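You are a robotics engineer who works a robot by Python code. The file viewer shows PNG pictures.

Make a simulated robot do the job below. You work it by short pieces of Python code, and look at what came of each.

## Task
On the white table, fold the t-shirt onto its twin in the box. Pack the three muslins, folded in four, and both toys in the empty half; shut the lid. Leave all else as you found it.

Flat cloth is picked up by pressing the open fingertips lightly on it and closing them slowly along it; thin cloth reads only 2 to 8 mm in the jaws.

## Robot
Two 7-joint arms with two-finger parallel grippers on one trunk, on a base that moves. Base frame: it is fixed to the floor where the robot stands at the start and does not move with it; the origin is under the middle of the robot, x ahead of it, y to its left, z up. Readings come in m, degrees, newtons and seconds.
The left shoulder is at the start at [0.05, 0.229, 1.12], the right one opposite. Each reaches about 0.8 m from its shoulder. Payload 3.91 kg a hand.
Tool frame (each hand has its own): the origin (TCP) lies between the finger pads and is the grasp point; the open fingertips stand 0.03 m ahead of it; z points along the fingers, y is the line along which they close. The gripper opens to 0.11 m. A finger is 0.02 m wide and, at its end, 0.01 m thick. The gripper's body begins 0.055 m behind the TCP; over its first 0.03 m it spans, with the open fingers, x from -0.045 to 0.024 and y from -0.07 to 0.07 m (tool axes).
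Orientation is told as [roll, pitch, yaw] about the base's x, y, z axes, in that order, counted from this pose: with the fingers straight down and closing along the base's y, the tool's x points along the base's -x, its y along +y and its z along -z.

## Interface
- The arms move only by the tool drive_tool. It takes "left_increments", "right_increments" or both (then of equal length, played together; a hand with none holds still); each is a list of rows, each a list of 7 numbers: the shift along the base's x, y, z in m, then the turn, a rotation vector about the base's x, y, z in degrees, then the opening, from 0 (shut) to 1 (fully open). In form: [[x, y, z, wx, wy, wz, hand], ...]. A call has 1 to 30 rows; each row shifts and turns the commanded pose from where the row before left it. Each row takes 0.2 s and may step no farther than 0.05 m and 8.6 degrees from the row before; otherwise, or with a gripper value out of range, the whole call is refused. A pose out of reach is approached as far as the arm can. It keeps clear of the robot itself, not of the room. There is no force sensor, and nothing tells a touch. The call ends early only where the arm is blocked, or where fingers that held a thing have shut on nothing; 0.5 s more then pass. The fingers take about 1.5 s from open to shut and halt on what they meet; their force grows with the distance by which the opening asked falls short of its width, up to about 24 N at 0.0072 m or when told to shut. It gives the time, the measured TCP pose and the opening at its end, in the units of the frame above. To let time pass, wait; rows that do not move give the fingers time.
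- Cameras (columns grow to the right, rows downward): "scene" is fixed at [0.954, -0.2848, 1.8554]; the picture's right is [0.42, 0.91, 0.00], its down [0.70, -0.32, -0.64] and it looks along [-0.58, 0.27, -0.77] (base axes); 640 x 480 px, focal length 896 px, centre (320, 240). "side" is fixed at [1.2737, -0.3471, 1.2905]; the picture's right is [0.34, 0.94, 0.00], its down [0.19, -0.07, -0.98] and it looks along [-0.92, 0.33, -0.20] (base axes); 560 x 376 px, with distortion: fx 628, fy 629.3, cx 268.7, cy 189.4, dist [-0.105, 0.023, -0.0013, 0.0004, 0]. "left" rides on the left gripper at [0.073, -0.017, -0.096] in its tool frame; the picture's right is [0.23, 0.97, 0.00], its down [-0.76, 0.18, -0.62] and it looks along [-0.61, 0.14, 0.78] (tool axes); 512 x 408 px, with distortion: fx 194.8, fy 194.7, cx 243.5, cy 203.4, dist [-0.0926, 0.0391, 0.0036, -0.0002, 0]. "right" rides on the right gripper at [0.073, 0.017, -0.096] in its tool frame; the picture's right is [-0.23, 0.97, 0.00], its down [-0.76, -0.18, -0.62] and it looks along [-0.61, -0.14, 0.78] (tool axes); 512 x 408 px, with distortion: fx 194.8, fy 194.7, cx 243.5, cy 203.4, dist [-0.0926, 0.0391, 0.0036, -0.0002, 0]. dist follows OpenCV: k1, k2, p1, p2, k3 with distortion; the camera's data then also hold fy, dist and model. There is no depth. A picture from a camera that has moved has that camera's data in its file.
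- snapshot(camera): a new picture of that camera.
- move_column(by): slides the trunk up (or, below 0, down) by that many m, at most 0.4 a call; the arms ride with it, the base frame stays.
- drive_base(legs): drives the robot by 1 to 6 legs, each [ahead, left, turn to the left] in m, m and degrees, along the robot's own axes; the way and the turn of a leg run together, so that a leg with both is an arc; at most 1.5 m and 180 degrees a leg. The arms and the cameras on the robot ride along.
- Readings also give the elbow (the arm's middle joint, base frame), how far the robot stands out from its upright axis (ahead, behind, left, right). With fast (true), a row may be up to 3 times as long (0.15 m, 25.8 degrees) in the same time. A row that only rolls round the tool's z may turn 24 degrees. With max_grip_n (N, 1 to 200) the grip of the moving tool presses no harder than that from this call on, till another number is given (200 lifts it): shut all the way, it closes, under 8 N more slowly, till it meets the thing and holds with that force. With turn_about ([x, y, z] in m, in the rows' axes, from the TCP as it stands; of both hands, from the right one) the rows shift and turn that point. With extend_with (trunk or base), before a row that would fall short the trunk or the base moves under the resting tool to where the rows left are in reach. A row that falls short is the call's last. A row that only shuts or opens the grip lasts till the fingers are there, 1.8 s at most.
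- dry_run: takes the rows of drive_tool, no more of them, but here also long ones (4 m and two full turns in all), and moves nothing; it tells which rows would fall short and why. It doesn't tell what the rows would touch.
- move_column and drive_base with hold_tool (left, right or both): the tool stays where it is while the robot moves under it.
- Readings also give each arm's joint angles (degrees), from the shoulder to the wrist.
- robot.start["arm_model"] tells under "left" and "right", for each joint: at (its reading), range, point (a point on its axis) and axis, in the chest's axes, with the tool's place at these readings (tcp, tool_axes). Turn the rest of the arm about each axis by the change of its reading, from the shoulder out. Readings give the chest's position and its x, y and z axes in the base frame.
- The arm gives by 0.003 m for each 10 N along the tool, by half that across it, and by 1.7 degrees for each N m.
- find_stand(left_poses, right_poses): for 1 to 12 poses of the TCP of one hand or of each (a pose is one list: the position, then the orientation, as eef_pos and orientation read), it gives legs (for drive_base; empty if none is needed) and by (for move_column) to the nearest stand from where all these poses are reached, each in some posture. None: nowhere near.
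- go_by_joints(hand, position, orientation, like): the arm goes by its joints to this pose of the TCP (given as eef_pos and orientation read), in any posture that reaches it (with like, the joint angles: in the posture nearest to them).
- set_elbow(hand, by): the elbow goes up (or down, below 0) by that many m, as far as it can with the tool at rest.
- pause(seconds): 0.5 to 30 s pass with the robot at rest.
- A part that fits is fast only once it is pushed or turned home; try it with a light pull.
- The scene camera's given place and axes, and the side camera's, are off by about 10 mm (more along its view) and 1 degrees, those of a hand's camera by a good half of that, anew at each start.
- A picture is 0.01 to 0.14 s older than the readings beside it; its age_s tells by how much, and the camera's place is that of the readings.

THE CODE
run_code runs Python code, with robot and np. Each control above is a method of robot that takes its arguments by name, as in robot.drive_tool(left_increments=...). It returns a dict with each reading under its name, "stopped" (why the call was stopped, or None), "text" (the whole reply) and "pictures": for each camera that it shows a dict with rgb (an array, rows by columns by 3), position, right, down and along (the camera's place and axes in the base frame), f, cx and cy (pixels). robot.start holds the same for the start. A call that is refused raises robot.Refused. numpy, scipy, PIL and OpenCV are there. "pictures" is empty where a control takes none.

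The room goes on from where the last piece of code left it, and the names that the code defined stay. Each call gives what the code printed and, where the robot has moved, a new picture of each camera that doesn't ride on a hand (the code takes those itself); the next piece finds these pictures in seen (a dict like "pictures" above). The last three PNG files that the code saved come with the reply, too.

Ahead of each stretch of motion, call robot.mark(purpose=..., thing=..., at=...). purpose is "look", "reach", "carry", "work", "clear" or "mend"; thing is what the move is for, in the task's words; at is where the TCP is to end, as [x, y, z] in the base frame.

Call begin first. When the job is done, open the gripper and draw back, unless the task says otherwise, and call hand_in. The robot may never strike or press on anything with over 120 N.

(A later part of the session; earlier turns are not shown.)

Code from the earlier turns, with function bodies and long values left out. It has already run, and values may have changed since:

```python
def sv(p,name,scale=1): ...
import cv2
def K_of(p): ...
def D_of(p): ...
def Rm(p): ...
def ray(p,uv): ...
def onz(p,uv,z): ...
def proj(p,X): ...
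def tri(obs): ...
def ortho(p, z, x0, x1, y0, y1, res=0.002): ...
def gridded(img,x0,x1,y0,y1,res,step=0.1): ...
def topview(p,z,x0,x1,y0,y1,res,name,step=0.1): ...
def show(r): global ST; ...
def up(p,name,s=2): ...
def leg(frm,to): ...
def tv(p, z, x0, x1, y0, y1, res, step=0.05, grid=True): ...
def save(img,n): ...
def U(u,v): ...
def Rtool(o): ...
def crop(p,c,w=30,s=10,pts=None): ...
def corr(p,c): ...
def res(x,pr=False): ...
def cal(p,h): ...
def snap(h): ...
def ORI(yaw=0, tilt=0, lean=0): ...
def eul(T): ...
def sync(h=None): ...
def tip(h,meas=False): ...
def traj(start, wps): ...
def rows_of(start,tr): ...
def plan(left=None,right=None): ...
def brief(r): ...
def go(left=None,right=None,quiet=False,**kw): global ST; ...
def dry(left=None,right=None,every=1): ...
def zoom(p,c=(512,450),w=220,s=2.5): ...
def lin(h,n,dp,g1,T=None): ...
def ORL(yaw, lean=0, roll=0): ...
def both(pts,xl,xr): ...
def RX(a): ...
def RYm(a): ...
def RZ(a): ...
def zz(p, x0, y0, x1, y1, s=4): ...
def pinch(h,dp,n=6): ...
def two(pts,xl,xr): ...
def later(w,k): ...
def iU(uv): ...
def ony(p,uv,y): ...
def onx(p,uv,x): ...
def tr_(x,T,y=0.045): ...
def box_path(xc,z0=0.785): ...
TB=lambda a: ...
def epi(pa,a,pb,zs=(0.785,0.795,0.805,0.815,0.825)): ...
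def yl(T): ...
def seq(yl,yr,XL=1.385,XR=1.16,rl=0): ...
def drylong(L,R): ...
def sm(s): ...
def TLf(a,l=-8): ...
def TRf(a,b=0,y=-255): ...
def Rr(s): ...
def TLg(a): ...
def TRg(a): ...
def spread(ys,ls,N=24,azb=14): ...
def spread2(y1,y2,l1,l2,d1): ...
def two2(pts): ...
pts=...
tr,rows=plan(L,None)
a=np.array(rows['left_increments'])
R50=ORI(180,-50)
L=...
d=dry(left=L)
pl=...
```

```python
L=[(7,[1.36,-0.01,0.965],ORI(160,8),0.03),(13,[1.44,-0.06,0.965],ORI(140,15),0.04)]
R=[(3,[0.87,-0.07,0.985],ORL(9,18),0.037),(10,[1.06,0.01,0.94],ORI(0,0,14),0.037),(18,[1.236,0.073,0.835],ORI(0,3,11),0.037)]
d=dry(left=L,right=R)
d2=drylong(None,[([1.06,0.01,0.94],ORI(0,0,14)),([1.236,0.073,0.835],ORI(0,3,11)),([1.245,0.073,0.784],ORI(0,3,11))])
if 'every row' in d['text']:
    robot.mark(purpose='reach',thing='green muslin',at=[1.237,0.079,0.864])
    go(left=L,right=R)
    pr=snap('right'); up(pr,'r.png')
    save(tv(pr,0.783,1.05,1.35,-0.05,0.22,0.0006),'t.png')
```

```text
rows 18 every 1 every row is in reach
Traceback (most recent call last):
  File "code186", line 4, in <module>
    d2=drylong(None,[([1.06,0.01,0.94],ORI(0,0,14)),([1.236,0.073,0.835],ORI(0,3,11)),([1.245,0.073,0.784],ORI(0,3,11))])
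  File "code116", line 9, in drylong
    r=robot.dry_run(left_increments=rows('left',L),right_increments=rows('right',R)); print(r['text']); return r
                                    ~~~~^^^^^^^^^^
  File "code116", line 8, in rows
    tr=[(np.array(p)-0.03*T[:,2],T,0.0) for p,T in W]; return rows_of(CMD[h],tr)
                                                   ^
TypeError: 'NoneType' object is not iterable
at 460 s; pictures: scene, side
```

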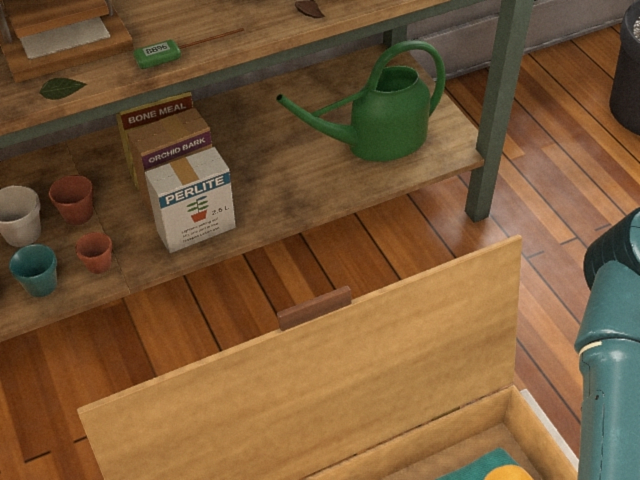

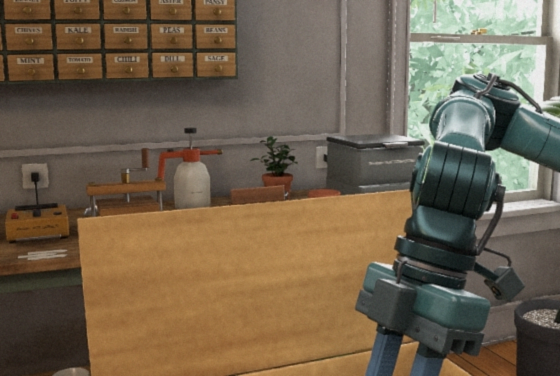

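```python
d2=dry(left=L,right=R+[(22,[1.245,0.073,0.784],ORI(0,3,11),0.037)])
if 'every row' in d2['text']:
    robot.mark(purpose='reach',thing='green muslin',at=[1.237,0.079,0.864])
    go(left=L,right=R)
    pr=snap('right'); up(pr,'r.png')
    save(tv(pr,0.783,1.05,1.35,-0.05,0.22,0.0006),'t.png')
```

```text
rows 22 every 1 every row is in reach
t=464.3 stopped=None
 left tip [ 1.4389 -0.0608  0.9662] (cmd [ 1.44  -0.06   0.965]) ori [11.5, 9.4, 51.1] grip 0.0408 elbow [1.5411, 0.236, 1.161] q [105.4, 61.0, -102.4, 74.3, -68.7, 89.8, -27.0]
 right tip [1.2352 0.0731 0.8359] (cmd [1.236 0.073 0.835]) ori [-3.0, -10.9, -89.3] grip 0.0348 elbow [0.9619, 0.122, 1.149] q [97.3, -23.4, -110.2, 72.7, -87.3, 74.0, -84.3]
at 464 s; pictures: scene, side, r.png, t.png
```

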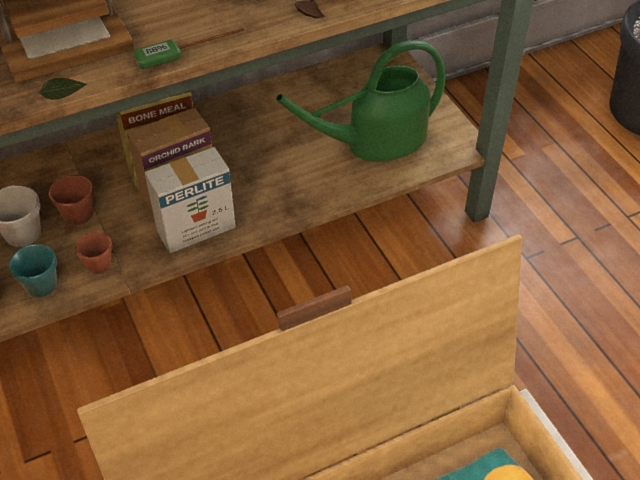

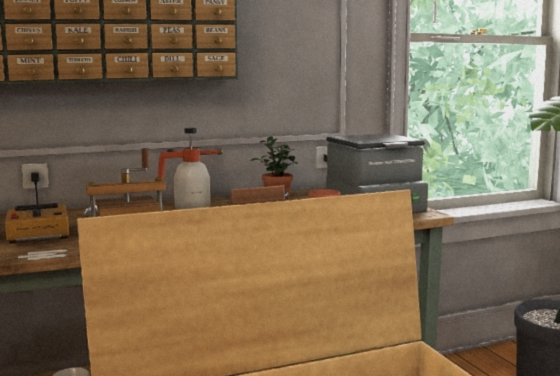

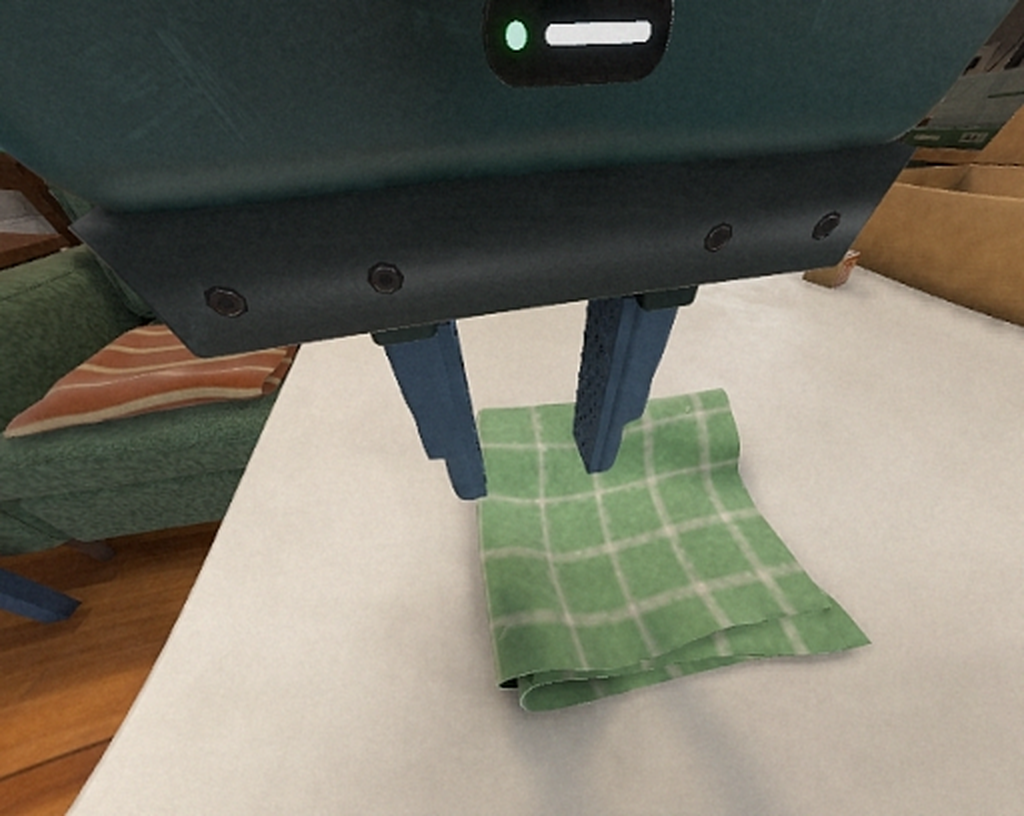

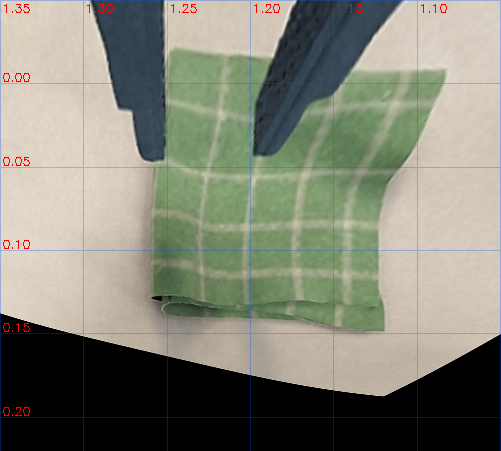

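```python
Rp=ORI(0,3,11)
robot.mark(purpose='reach',thing='green muslin',at=[1.23,0.078,0.814])
W=[(3,[1.2455,0.073,0.80],Rp,0.037),(6,[1.2455,0.073,0.7845],Rp,0.037)]
for i in range(1,8):
    W.append((6+i,[1.2455-0.016*i/7,0.073,0.7845+0.0005*i/7],Rp,0.037*(1-i/7)))
W.append((14,[1.2295,0.073,0.7853],Rp,0))
go(right=W)
pr=snap('right'); up(pr,'r.png')
```

```text
t=467.2 stopped=None
 left tip [ 1.4387 -0.0608  0.9663] (cmd [ 1.44  -0.06   0.965]) ori [11.5, 9.5, 51.1] grip 0.0408 elbow [1.5409, 0.2359, 1.1599] q [105.4, 61.0, -102.4, 74.3, -68.7, 89.8, -27.0]
 right tip [1.2279 0.0725 0.7866] (cmd [1.2295 0.073  0.7853]) ori [-3.0, -11.0, -89.3] grip 0.0072 elbow [0.946, 0.1169, 1.0709] q [81.0, -20.1, -103.9, 71.6, -105.7, 80.9, -84.9]
at 467 s; pictures: scene, side, r.png
```

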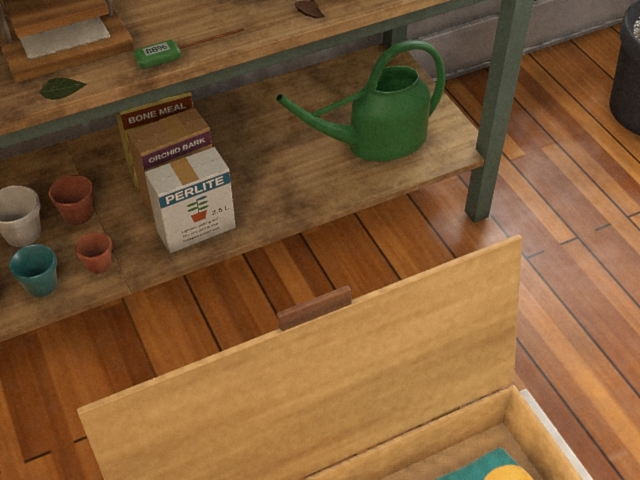

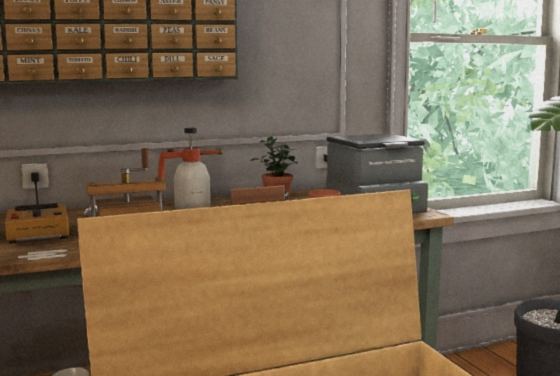

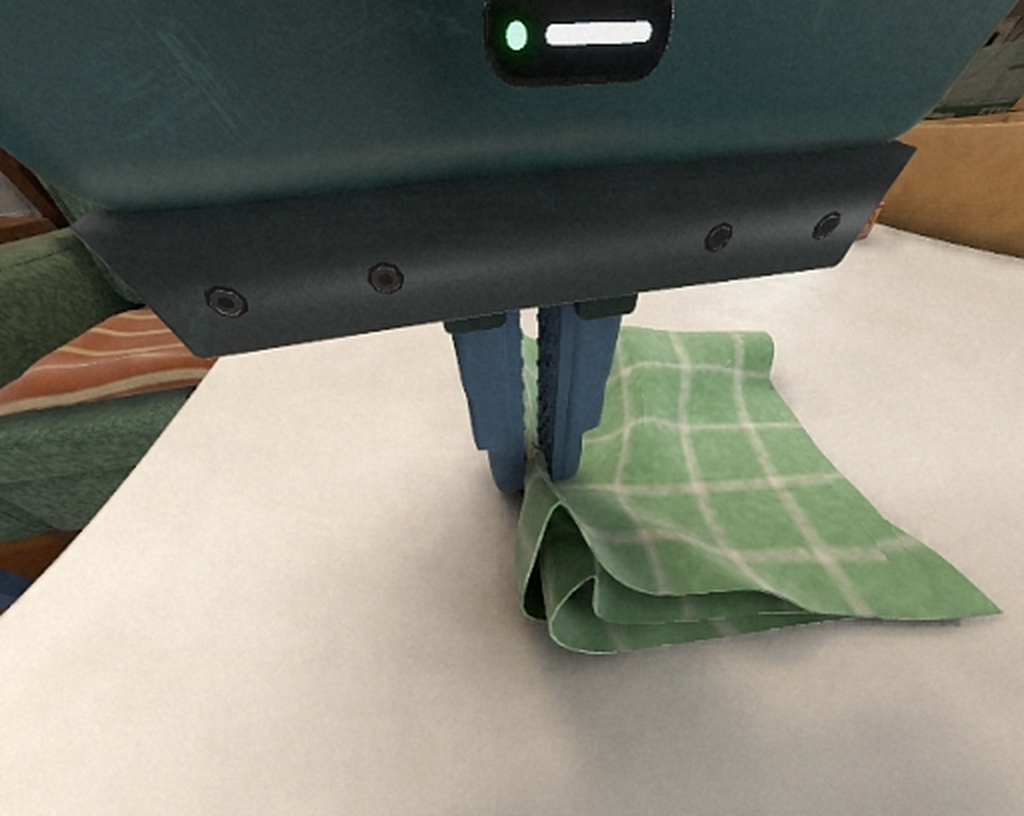

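```python
W=[(4,[1.215,0.072,0.825],ORI(0,2,11),0),(8,[1.175,0.064,0.885],ORL(-6,10),0),(12,[1.115,0.04,0.945],ORL(-16,9),0),(17,[1.03,-0.01,0.98],ORL(-30,8),0)]
d=dry(right=W)
if 'every row' in d['text']:
    robot.mark(purpose='carry',thing='green muslin',at=[1.03,-0.006,1.01])
    go(right=W)
    pr=snap('right'); pl=snap('left'); up(pr,'r.png'); up(pl,'l.png')
```

```text
rows 17 every 1 every row is in reach
t=471.1 stopped=None
 left tip [ 1.4388 -0.0608  0.9663] (cmd [ 1.44  -0.06   0.965]) ori [11.5, 9.5, 51.1] grip 0.0408 elbow [1.5409, 0.2359, 1.1599] q [105.4, 61.0, -102.4, 74.3, -68.7, 89.8, -27.0]
 right tip [ 1.0284 -0.0101  0.9816] (cmd [ 1.03 -0.01  0.98]) ori [0.0, -8.3, -120.0] grip 0.0076 elbow [0.7561, 0.097, 1.1681] q [98.9, 15.8, -86.5, 93.4, -89.0, 97.9, -72.5]
at 471 s; pictures: scene, side, r.png, l.png
```

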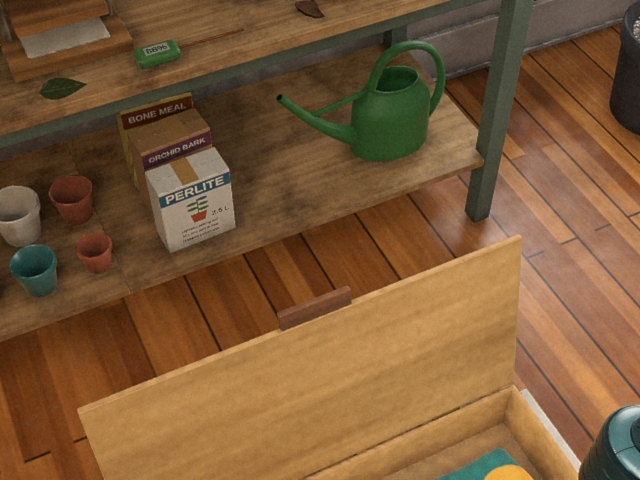

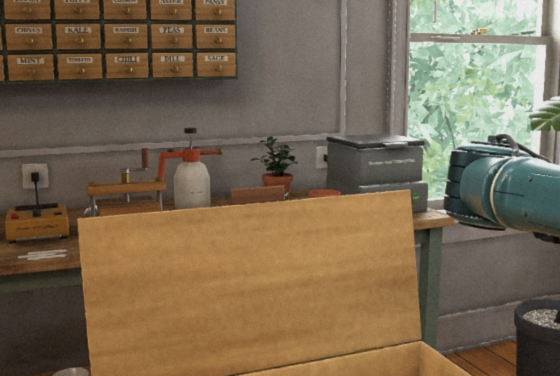

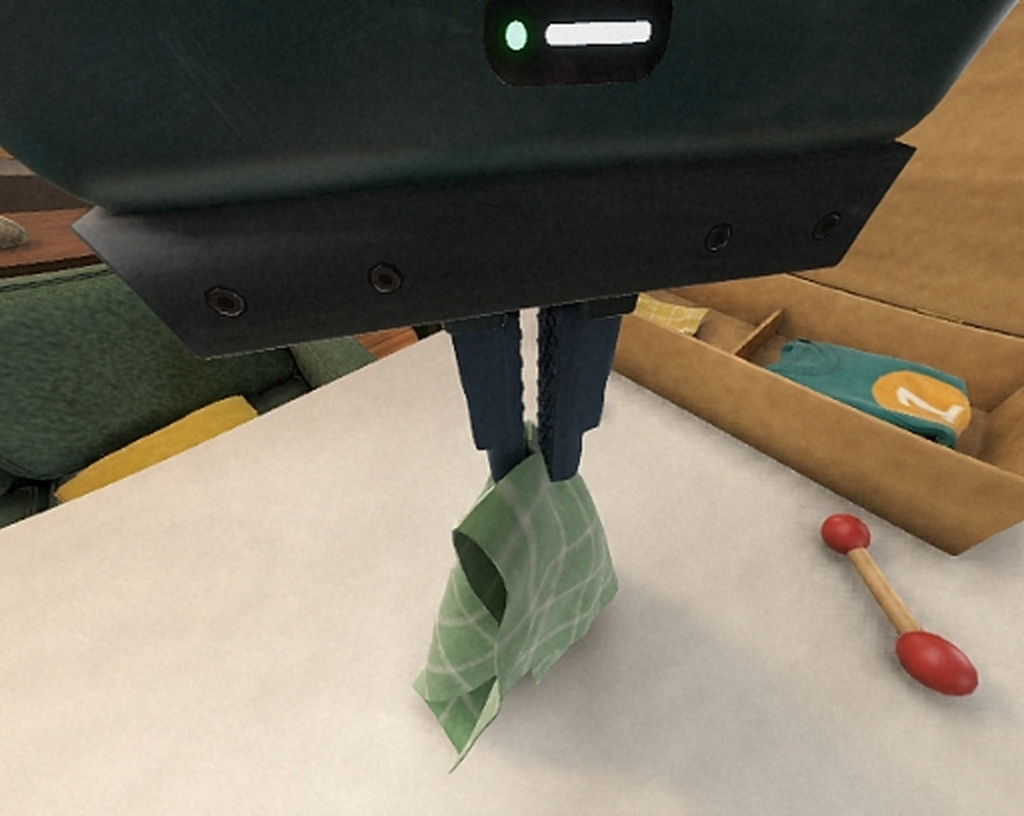

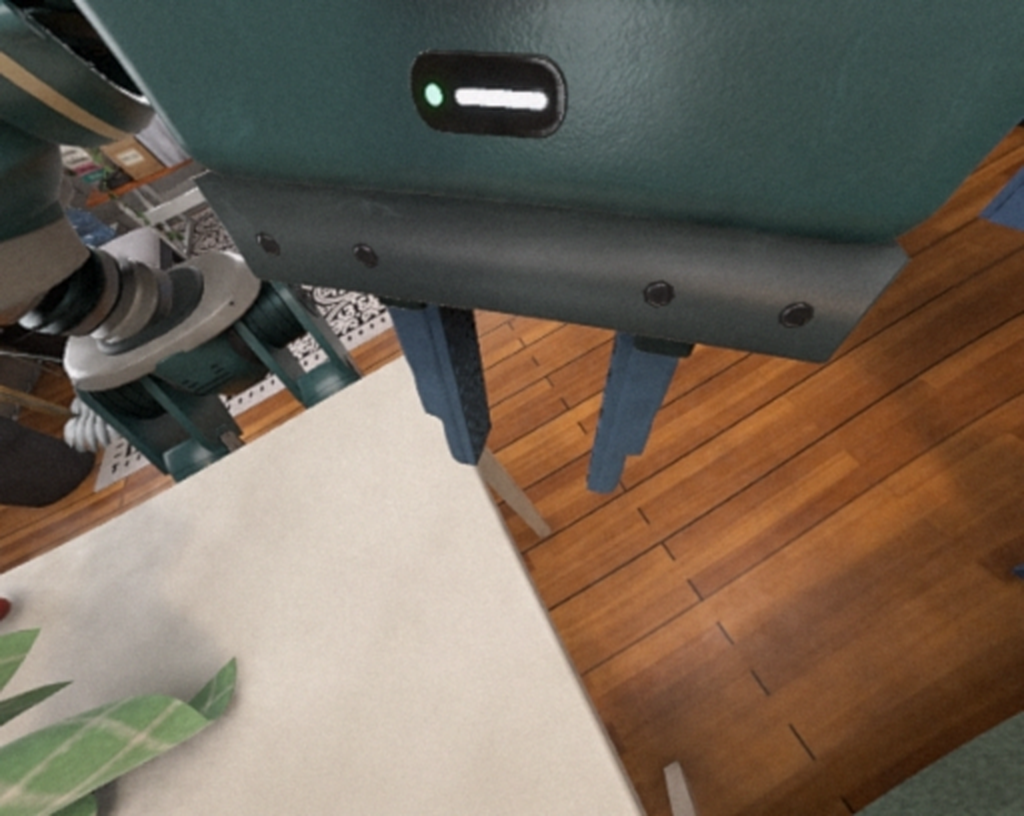

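```python
W=[(7,[0.86,-0.16,1.035],RX(-20)@ORL(-62,0),0),(15,[0.68,-0.31,1.035],TB(42),0),(19,[0.637,-0.35,0.995],TB(50),0),(23,[0.635,-0.352,0.945],TB(53),0)]
d=dry(right=W)
tr,rows=plan(None,W); a=np.array(rows['right_increments']); print(np.linalg.norm(a[:,:3],axis=1).max(),np.linalg.norm(a[:,3:6],axis=1).max())
if 'every row' in d['text']:
    robot.mark(purpose='carry',thing='green muslin',at=[0.635,-0.328,0.963])
    go(right=W)
    pr=snap('right'); up(pr,'r.png')
```

```text
rows 23 every 1 every row is in reach
0.04030146676480039 5.6212611820903104
t=477.4 stopped=None
 left tip [ 1.4389 -0.0608  0.9663] (cmd [ 1.44  -0.06   0.965]) ori [11.5, 9.5, 51.1] grip 0.0408 elbow [1.5409, 0.2359, 1.1599] q [105.4, 61.0, -102.4, 74.3, -68.7, 89.8, -27.0]
 right tip [ 0.6333 -0.3517  0.9458] (cmd [ 0.635 -0.352  0.945]) ori [52.8, -0.2, -180.0] grip 0.0072 elbow [0.6841, 0.1201, 1.0869] q [82.0, 29.7, -72.1, 24.7, -97.8, 37.0, -99.9]
at 478 s; pictures: scene, side, r.png
```

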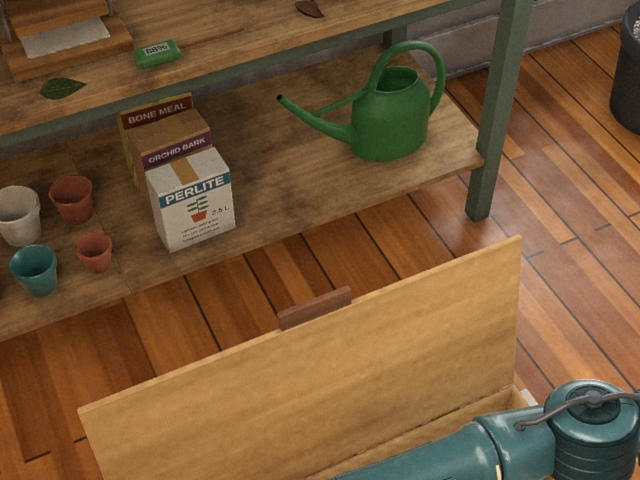

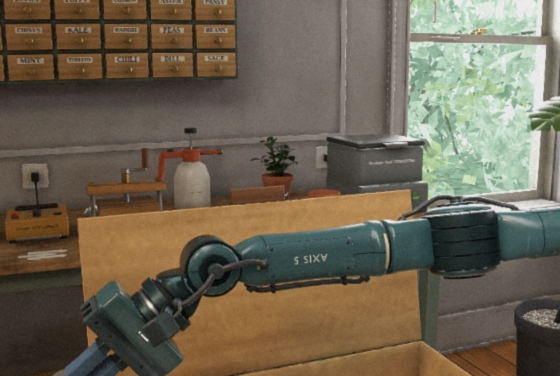

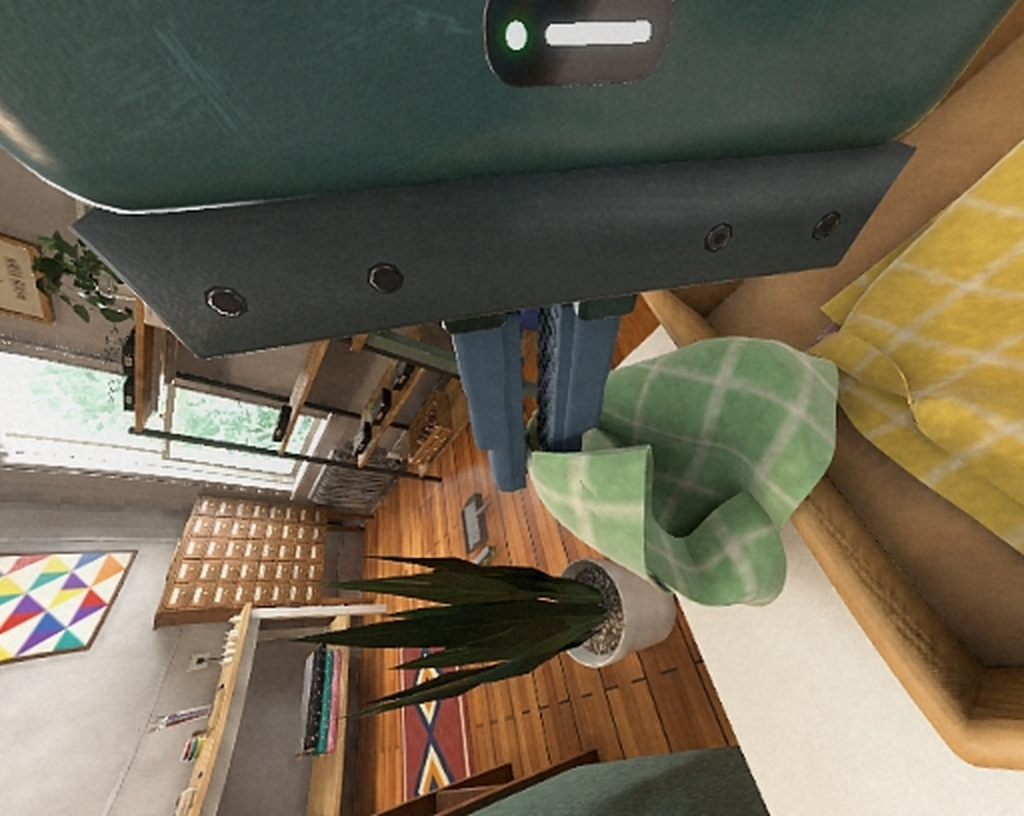

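```python
save(zz(pr,480,280,900,660,2.5),'z.png')
for uv in [(835,365),(835,440),(785,530),(770,600),(700,603),(730,338),(650,448),(533,452),(660,585),(745,492),(680,535)]:
    print(uv,[np.round(onz(pr,U(*uv),z),3).tolist() for z in (0.84,0.865,0.89,0.92)])
print(pr['position'])
```

```text
(835, 365) [[0.623, -0.264, 0.84], [0.633, -0.265, 0.865], [0.644, -0.265, 0.89], [0.657, -0.265, 0.92]]
(835, 440) [[0.65, -0.283, 0.84], [0.657, -0.281, 0.865], [0.664, -0.279, 0.89], [0.673, -0.276, 0.92]]
(785, 530) [[0.672, -0.321, 0.84], [0.677, -0.314, 0.865], [0.681, -0.307, 0.89], [0.686, -0.298, 0.92]]
(770, 600) [[0.695, -0.342, 0.84], [0.696, -0.332, 0.865], [0.698, -0.322, 0.89], [0.699, -0.311, 0.92]]
(700, 603) [[0.686, -0.374, 0.84], [0.688, -0.36, 0.865], [0.691, -0.346, 0.89], [0.694, -0.329, 0.92]]
(730, 338) [[0.577, -0.291, 0.84], [0.593, -0.288, 0.865], [0.61, -0.285, 0.89], [0.63, -0.281, 0.92]]
(650, 448) [[0.601, -0.362, 0.84], [0.614, -0.35, 0.865], [0.628, -0.337, 0.89], [0.644, -0.322, 0.92]]
(533, 452) [[0.541, -0.457, 0.84], [0.563, -0.432, 0.865], [0.584, -0.407, 0.89], [0.61, -0.378, 0.92]]
(660, 585) [[0.67, -0.391, 0.84], [0.675, -0.375, 0.865], [0.68, -0.359, 0.89], [0.685, -0.34, 0.92]]
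(745, 492) [[0.65, -0.327, 0.84], [0.657, -0.319, 0.865], [0.664, -0.312, 0.89], [0.673, -0.302, 0.92]]
(680, 535) [[0.652, -0.368, 0.84], [0.659, -0.355, 0.865], [0.666, -0.342, 0.89], [0.675, -0.326, 0.92]]
[ 0.70585352 -0.26669834  1.0324806 ]
at 478 s; pictures: z.png
```

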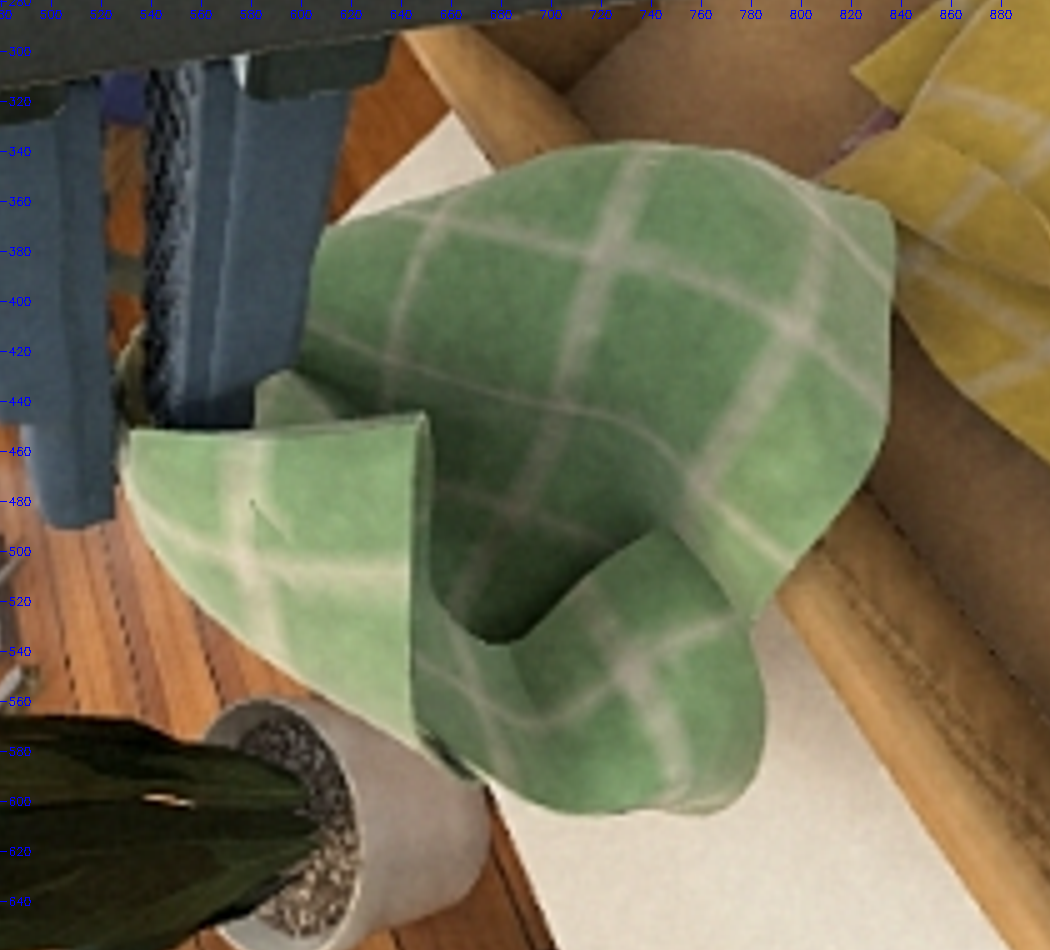

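```python
W=[(6,[0.64,-0.357,1.045],TB(54),0)]
d=dry(right=W)
if 'every row' in d['text']:
    robot.mark(purpose='mend',thing='green muslin',at=[0.64,-0.333,1.063])
    go(right=W)
    pr=snap('right'); up(pr,'r.png'); save(zz(pr,480,280,900,660,2.5),'z.png')
```

```text
rows 6 every 1 every row is in reach
t=479.8 stopped=None
 left tip [ 1.4388 -0.0608  0.9663] (cmd [ 1.44  -0.06   0.965]) ori [11.5, 9.5, 51.1] grip 0.0408 elbow [1.5409, 0.2359, 1.1599] q [105.4, 61.0, -102.4, 74.3, -68.7, 89.8, -27.0]
 right tip [ 0.6375 -0.3565  1.0454] (cmd [ 0.64  -0.357  1.045]) ori [54.0, 0.0, -179.9] grip 0.0072 elbow [0.692, 0.1149, 1.1362] q [92.1, 28.1, -72.5, 22.0, -98.6, 45.0, -99.7]
at 480 s; pictures: scene, side, r.png, z.png
```

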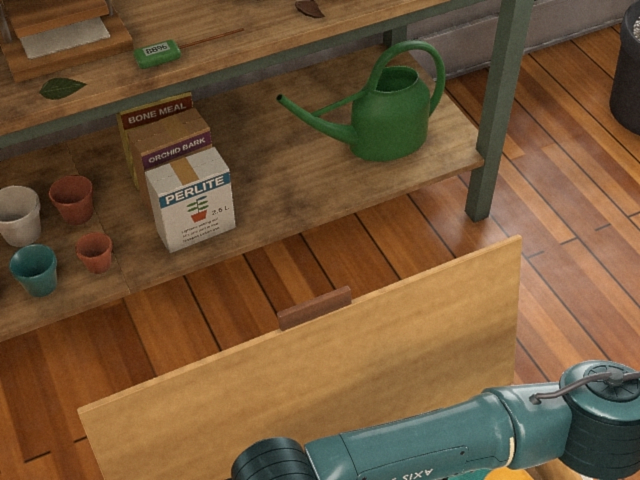

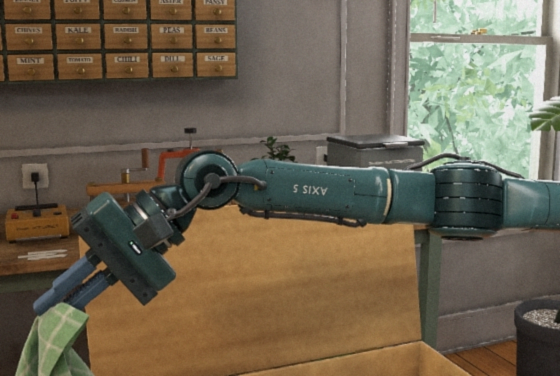

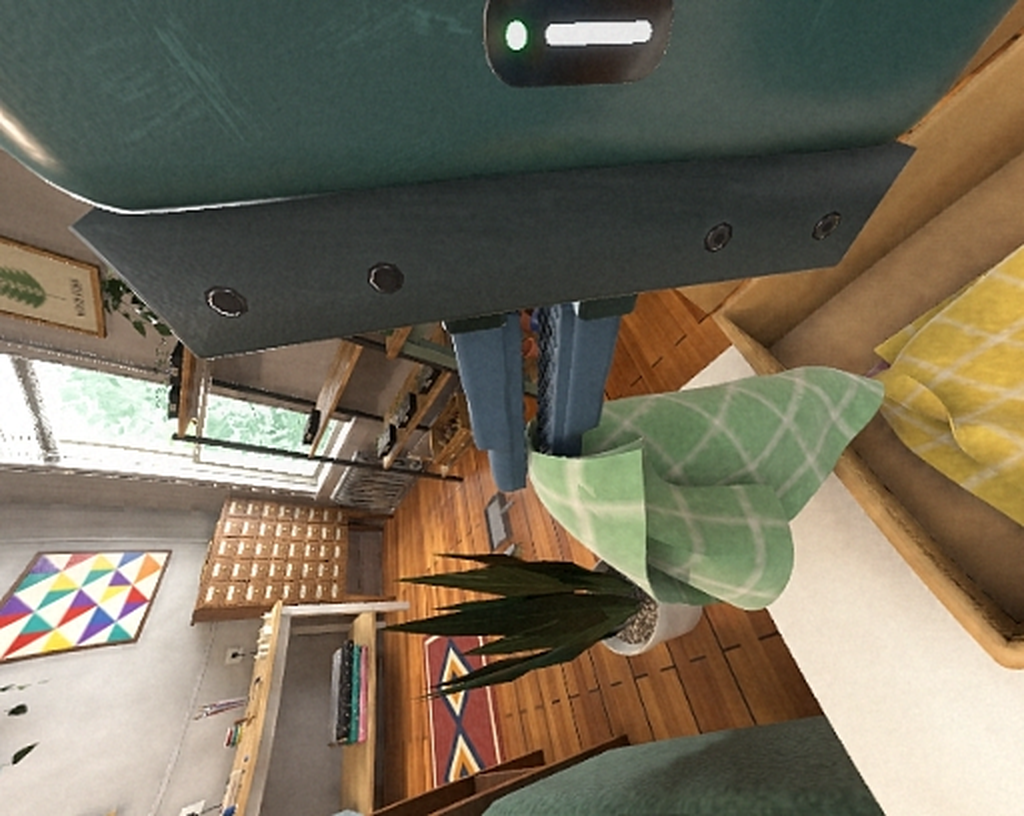

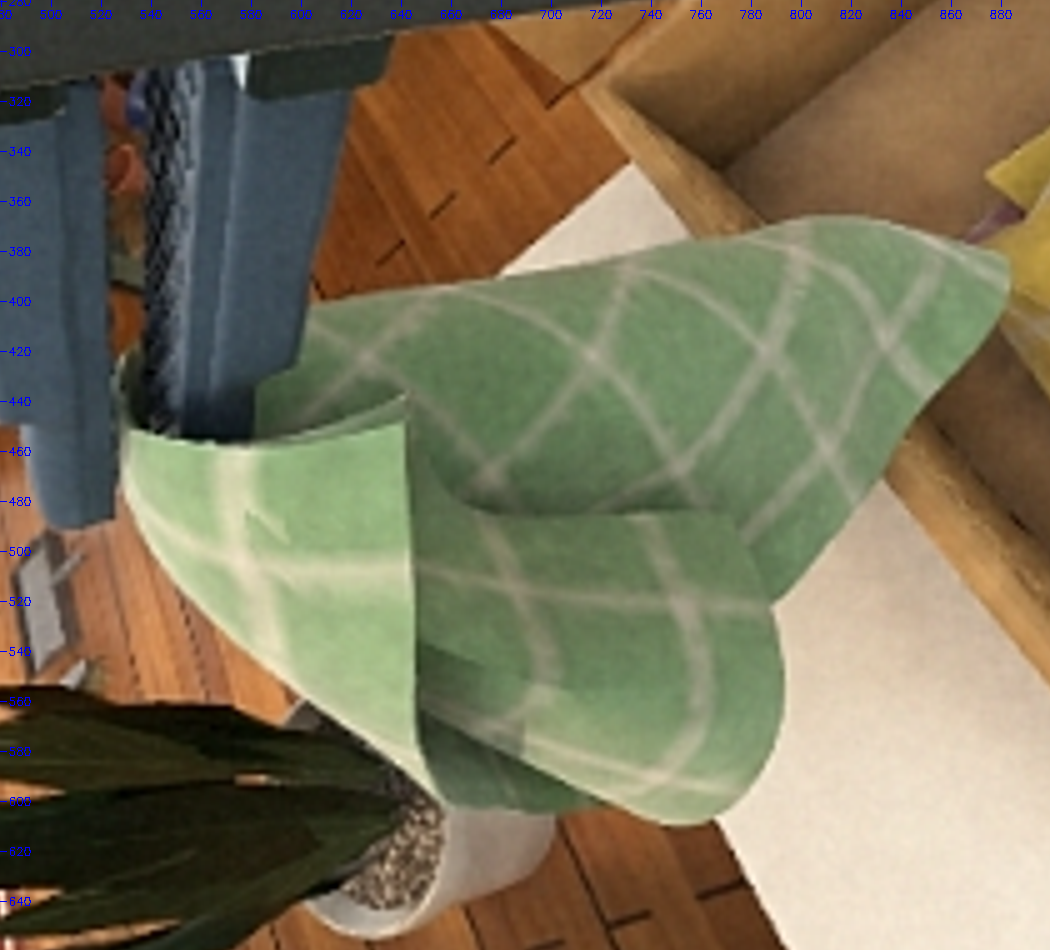

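```python
ps=snap('side')
im=ps['rgb'][250:376,0:160]
save(cv2.resize(im,None,fx=6,fy=6,interpolation=cv2.INTER_CUBIC),'s.png')
print(ps['position'],ps['rgb'].shape)
for uv in [(883,385),(790,520),(790,560),(755,608),(645,448),(655,598),(810,367)]:
    print(uv,[np.round(onz(pr,U(*uv),z),3).tolist() for z in (0.90,0.93,0.96,1.0,1.03)])
```

```text
[ 1.2737 -0.3471  1.2905] (376, 560, 3)
(883, 385) [[0.633, -0.263, 0.9], [0.643, -0.264, 0.93], [0.653, -0.265, 0.96], [0.666, -0.266, 1.0], [0.676, -0.267, 1.03]]
(790, 520) [[0.667, -0.335, 0.9], [0.672, -0.326, 0.93], [0.678, -0.318, 0.96], [0.685, -0.307, 1.0], [0.691, -0.298, 1.03]]
(790, 560) [[0.684, -0.346, 0.9], [0.687, -0.336, 0.93], [0.691, -0.326, 0.96], [0.695, -0.313, 1.0], [0.698, -0.303, 1.03]]
(755, 608) [[0.698, -0.375, 0.9], [0.7, -0.361, 0.93], [0.701, -0.348, 0.96], [0.703, -0.329, 1.0], [0.705, -0.316, 1.03]]
(645, 448) [[0.581, -0.394, 0.9], [0.597, -0.377, 0.93], [0.614, -0.361, 0.96], [0.636, -0.34, 1.0], [0.653, -0.324, 1.03]]
(655, 598) [[0.673, -0.433, 0.9], [0.678, -0.412, 0.93], [0.683, -0.391, 0.96], [0.689, -0.363, 1.0], [0.694, -0.341, 1.03]]
(810, 367) [[0.604, -0.281, 0.9], [0.617, -0.279, 0.93], [0.631, -0.278, 0.96], [0.649, -0.276, 1.0], [0.663, -0.275, 1.03]]
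at 481 s; pictures: s.png
```

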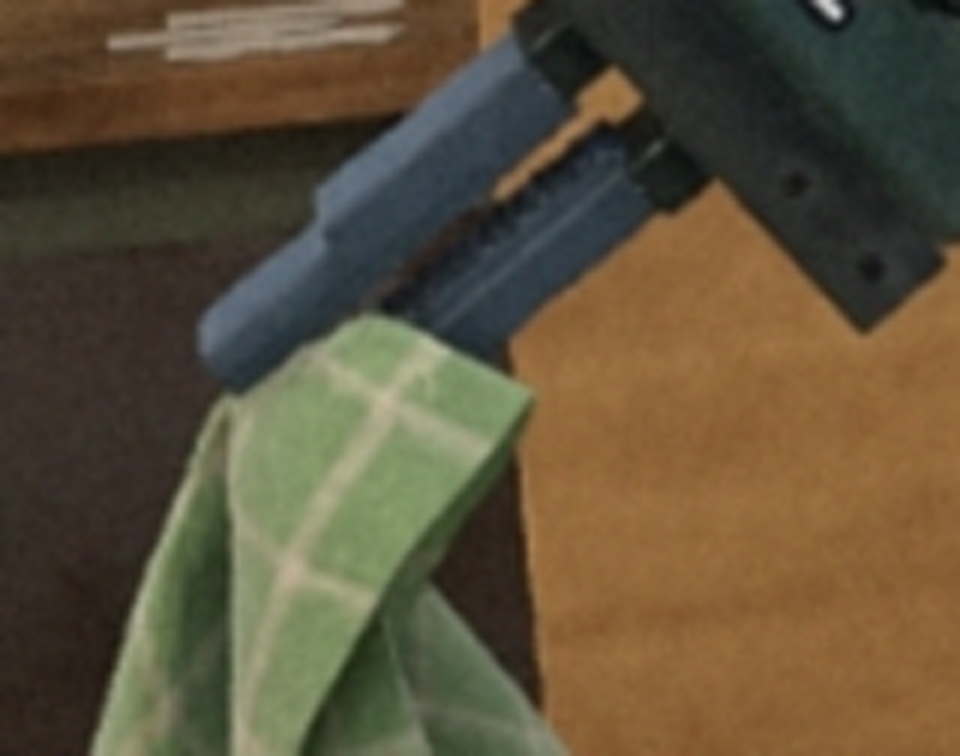

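```python
print('corner',tri([(pr,U(643,449)),(ps,(532/6-0.4,397/6+250-0.4))]))
print('cross1',tri([(pr,U(578,503)),(ps,(386/6-0.4,400/6+250-0.4))]))
print('top',tri([(pr,U(533,453)),(ps,(360/6-0.4,318/6+250-0.4))]))
print('upper tip',tri([(pr,U(513,490)),(ps,(220/6-0.4,368/6+250-0.4))]))
print(tip('right',True))
```

```text
corner (array([ 0.65798904, -0.31963854,  1.03837393]), [0.8, 0.4])
cross1 (array([ 0.66309518, -0.34400589,  1.04383764]), [2.2, 1.4])
top (array([ 0.64408449, -0.3473337 ,  1.05240308]), [3.5, 2.3])
upper tip (array([ 0.64431894, -0.37038492,  1.04584199]), [2.2, 1.6])
[ 0.63754236 -0.35647047  1.04536644]
at 481 s; pictures: none, as the robot has not moved
```

```python
TC=lambda a,l=10: RX(-a)@ORL(-90,l)
W=[(6,[0.64,-0.235,1.03],TC(37,5),0),(12,[0.64,-0.125,0.985],TC(22,10),0)]
W2=[(15,[0.64,-0.125,0.935],TC(20),0),(19,[0.64,-0.17,0.895],TC(18),0),(23,[0.64,-0.22,0.85],TC(18),0),(27,[0.64,-0.25,0.815],TC(21),0)]
d=dry(right=W+W2)
if 'every row' in d['text']:
    robot.mark(purpose='carry',thing='green muslin',at=[0.645,-0.114,1.012])
    go(right=W)
    pr=snap('right'); up(pr,'r.png'); save(zz(pr,440,280,900,700,2.2),'z.png')
```

```text
rows 27 every 1 every row is in reach
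t=484.8 stopped=None
 left tip [ 1.4388 -0.0608  0.9663] (cmd [ 1.44  -0.06   0.965]) ori [11.5, 9.5, 51.1] grip 0.0408 elbow [1.5409, 0.2359, 1.1599] q [105.4, 61.0, -102.4, 74.3, -68.7, 89.8, -26.9]
 right tip [ 0.6388 -0.1247  0.9858] (cmd [ 0.64  -0.125  0.985]) ori [22.2, -9.3, 176.3] grip 0.0076 elbow [0.5599, 0.2281, 1.134] q [94.2, 60.7, -83.8, 87.5, -107.2, 85.0, -61.8]
at 485 s; pictures: scene, side, r.png, z.png
```

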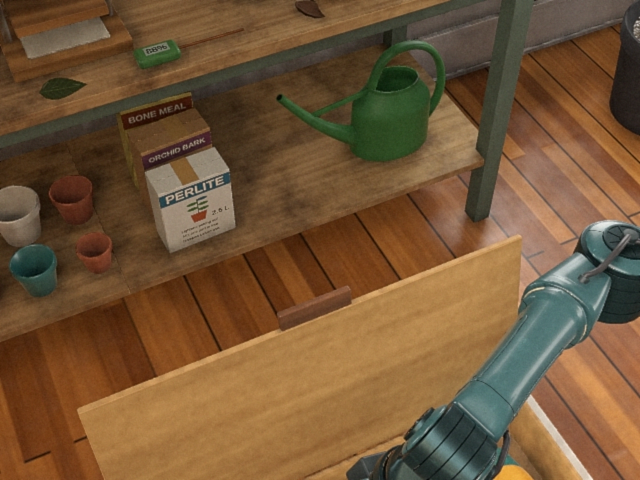

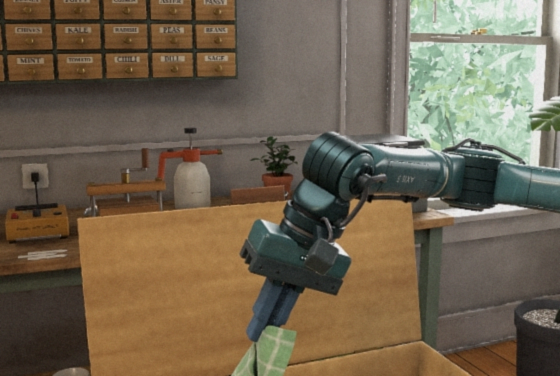

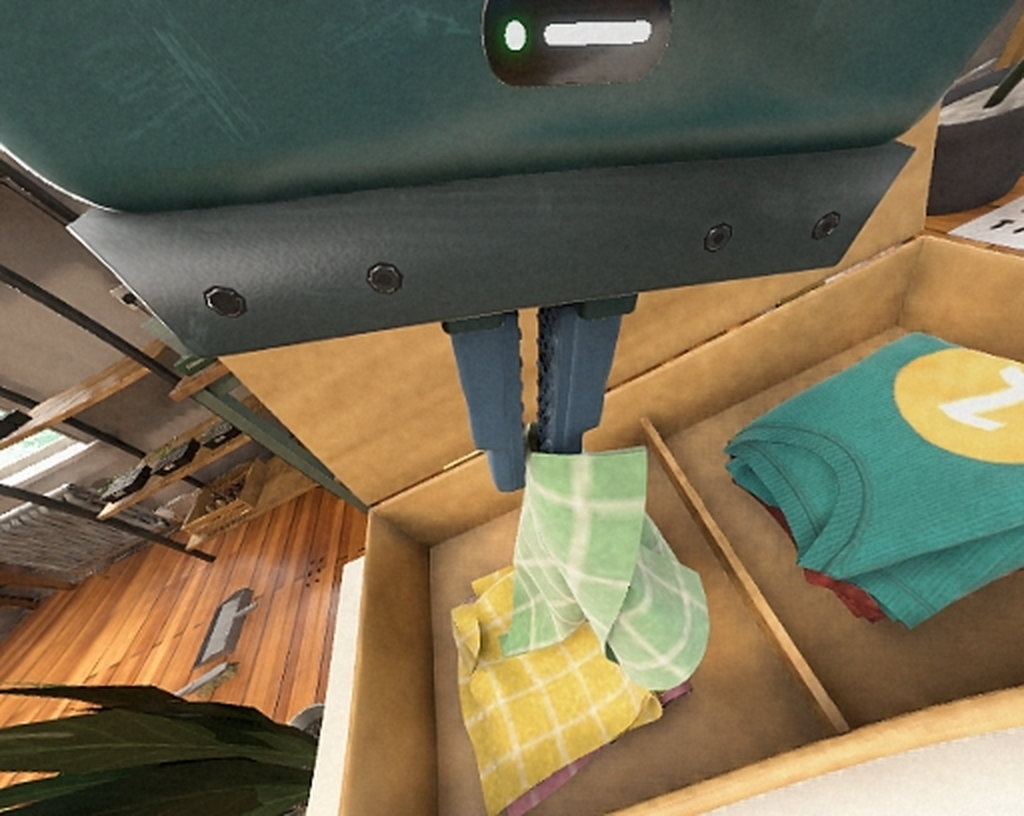

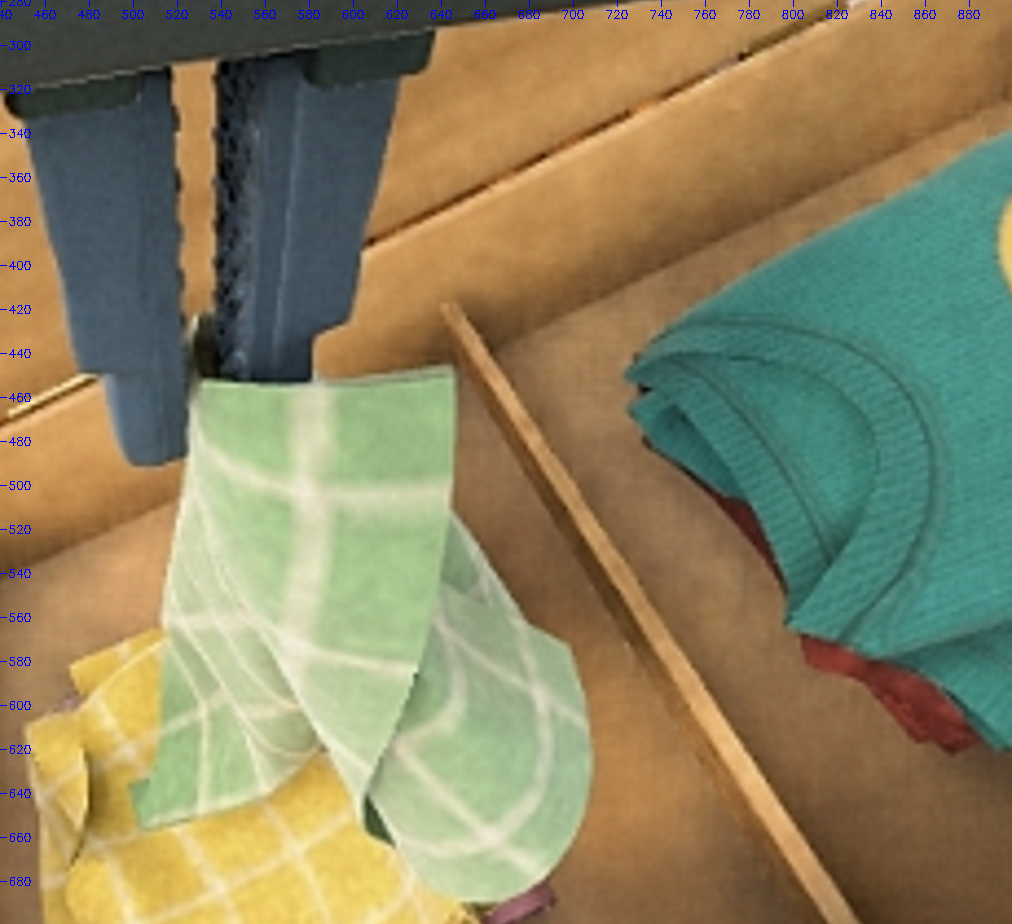

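```python
for uv in [(505,655),(585,620),(605,655),(660,688),(708,625),(698,572)]:
    print(uv,[np.round(onz(pr,U(*uv),z),3).tolist() for z in (0.84,0.86,0.88,0.92)])
W=[(4,[0.64,-0.078,0.958],TC(20),0),(7,[0.64,-0.085,0.928],TC(18),0),(11,[0.64,-0.155,0.912],TC(15),0),(14,[0.64,-0.198,0.884],TC(15),0),(17,[0.64,-0.23,0.85],TC(18),0),(20,[0.64,-0.248,0.822],TC(20),0)]
d=dry(right=W)
if 'every row' in d['text']:
    robot.mark(purpose='carry',thing='green muslin',at=[0.645,-0.238,0.85])
    go(right=W)
    pr=snap('right'); up(pr,'r.png'); save(tv(pr,0.80,0.5,0.76,-0.32,-0.03,0.0005),'t.png')
```

```text
(505, 655) [[0.653, -0.215, 0.84], [0.659, -0.206, 0.86], [0.665, -0.197, 0.88], [0.677, -0.179, 0.92]]
(585, 620) [[0.651, -0.158, 0.84], [0.657, -0.154, 0.86], [0.664, -0.149, 0.88], [0.676, -0.14, 0.92]]
(605, 655) [[0.673, -0.153, 0.84], [0.678, -0.149, 0.86], [0.682, -0.145, 0.88], [0.692, -0.137, 0.92]]
(660, 688) [[0.698, -0.13, 0.84], [0.7, -0.128, 0.86], [0.703, -0.126, 0.88], [0.708, -0.121, 0.92]]
(708, 625) [[0.679, -0.093, 0.84], [0.683, -0.093, 0.86], [0.687, -0.094, 0.88], [0.695, -0.096, 0.92]]
(698, 572) [[0.651, -0.083, 0.84], [0.657, -0.085, 0.86], [0.664, -0.086, 0.88], [0.676, -0.089, 0.92]]
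rows 20 every 1 every row is in reach
t=489.8 stopped=None
 left tip [ 1.4387 -0.0608  0.9664] (cmd [ 1.44  -0.06   0.965]) ori [11.5, 9.5, 51.1] grip 0.0408 elbow [1.5411, 0.236, 1.1611] q [105.4, 61.0, -102.4, 74.3, -68.7, 89.7, -27.0]
 right tip [ 0.6388 -0.2474  0.8226] (cmd [ 0.64  -0.248  0.822]) ori [20.2, -9.2, 176.5] grip 0.0076 elbow [0.682, 0.1229, 1.072] q [79.6, 30.3, -86.5, 33.0, -105.5, 62.7, -81.6]
at 490 s; pictures: scene, side, r.png, t.png
```

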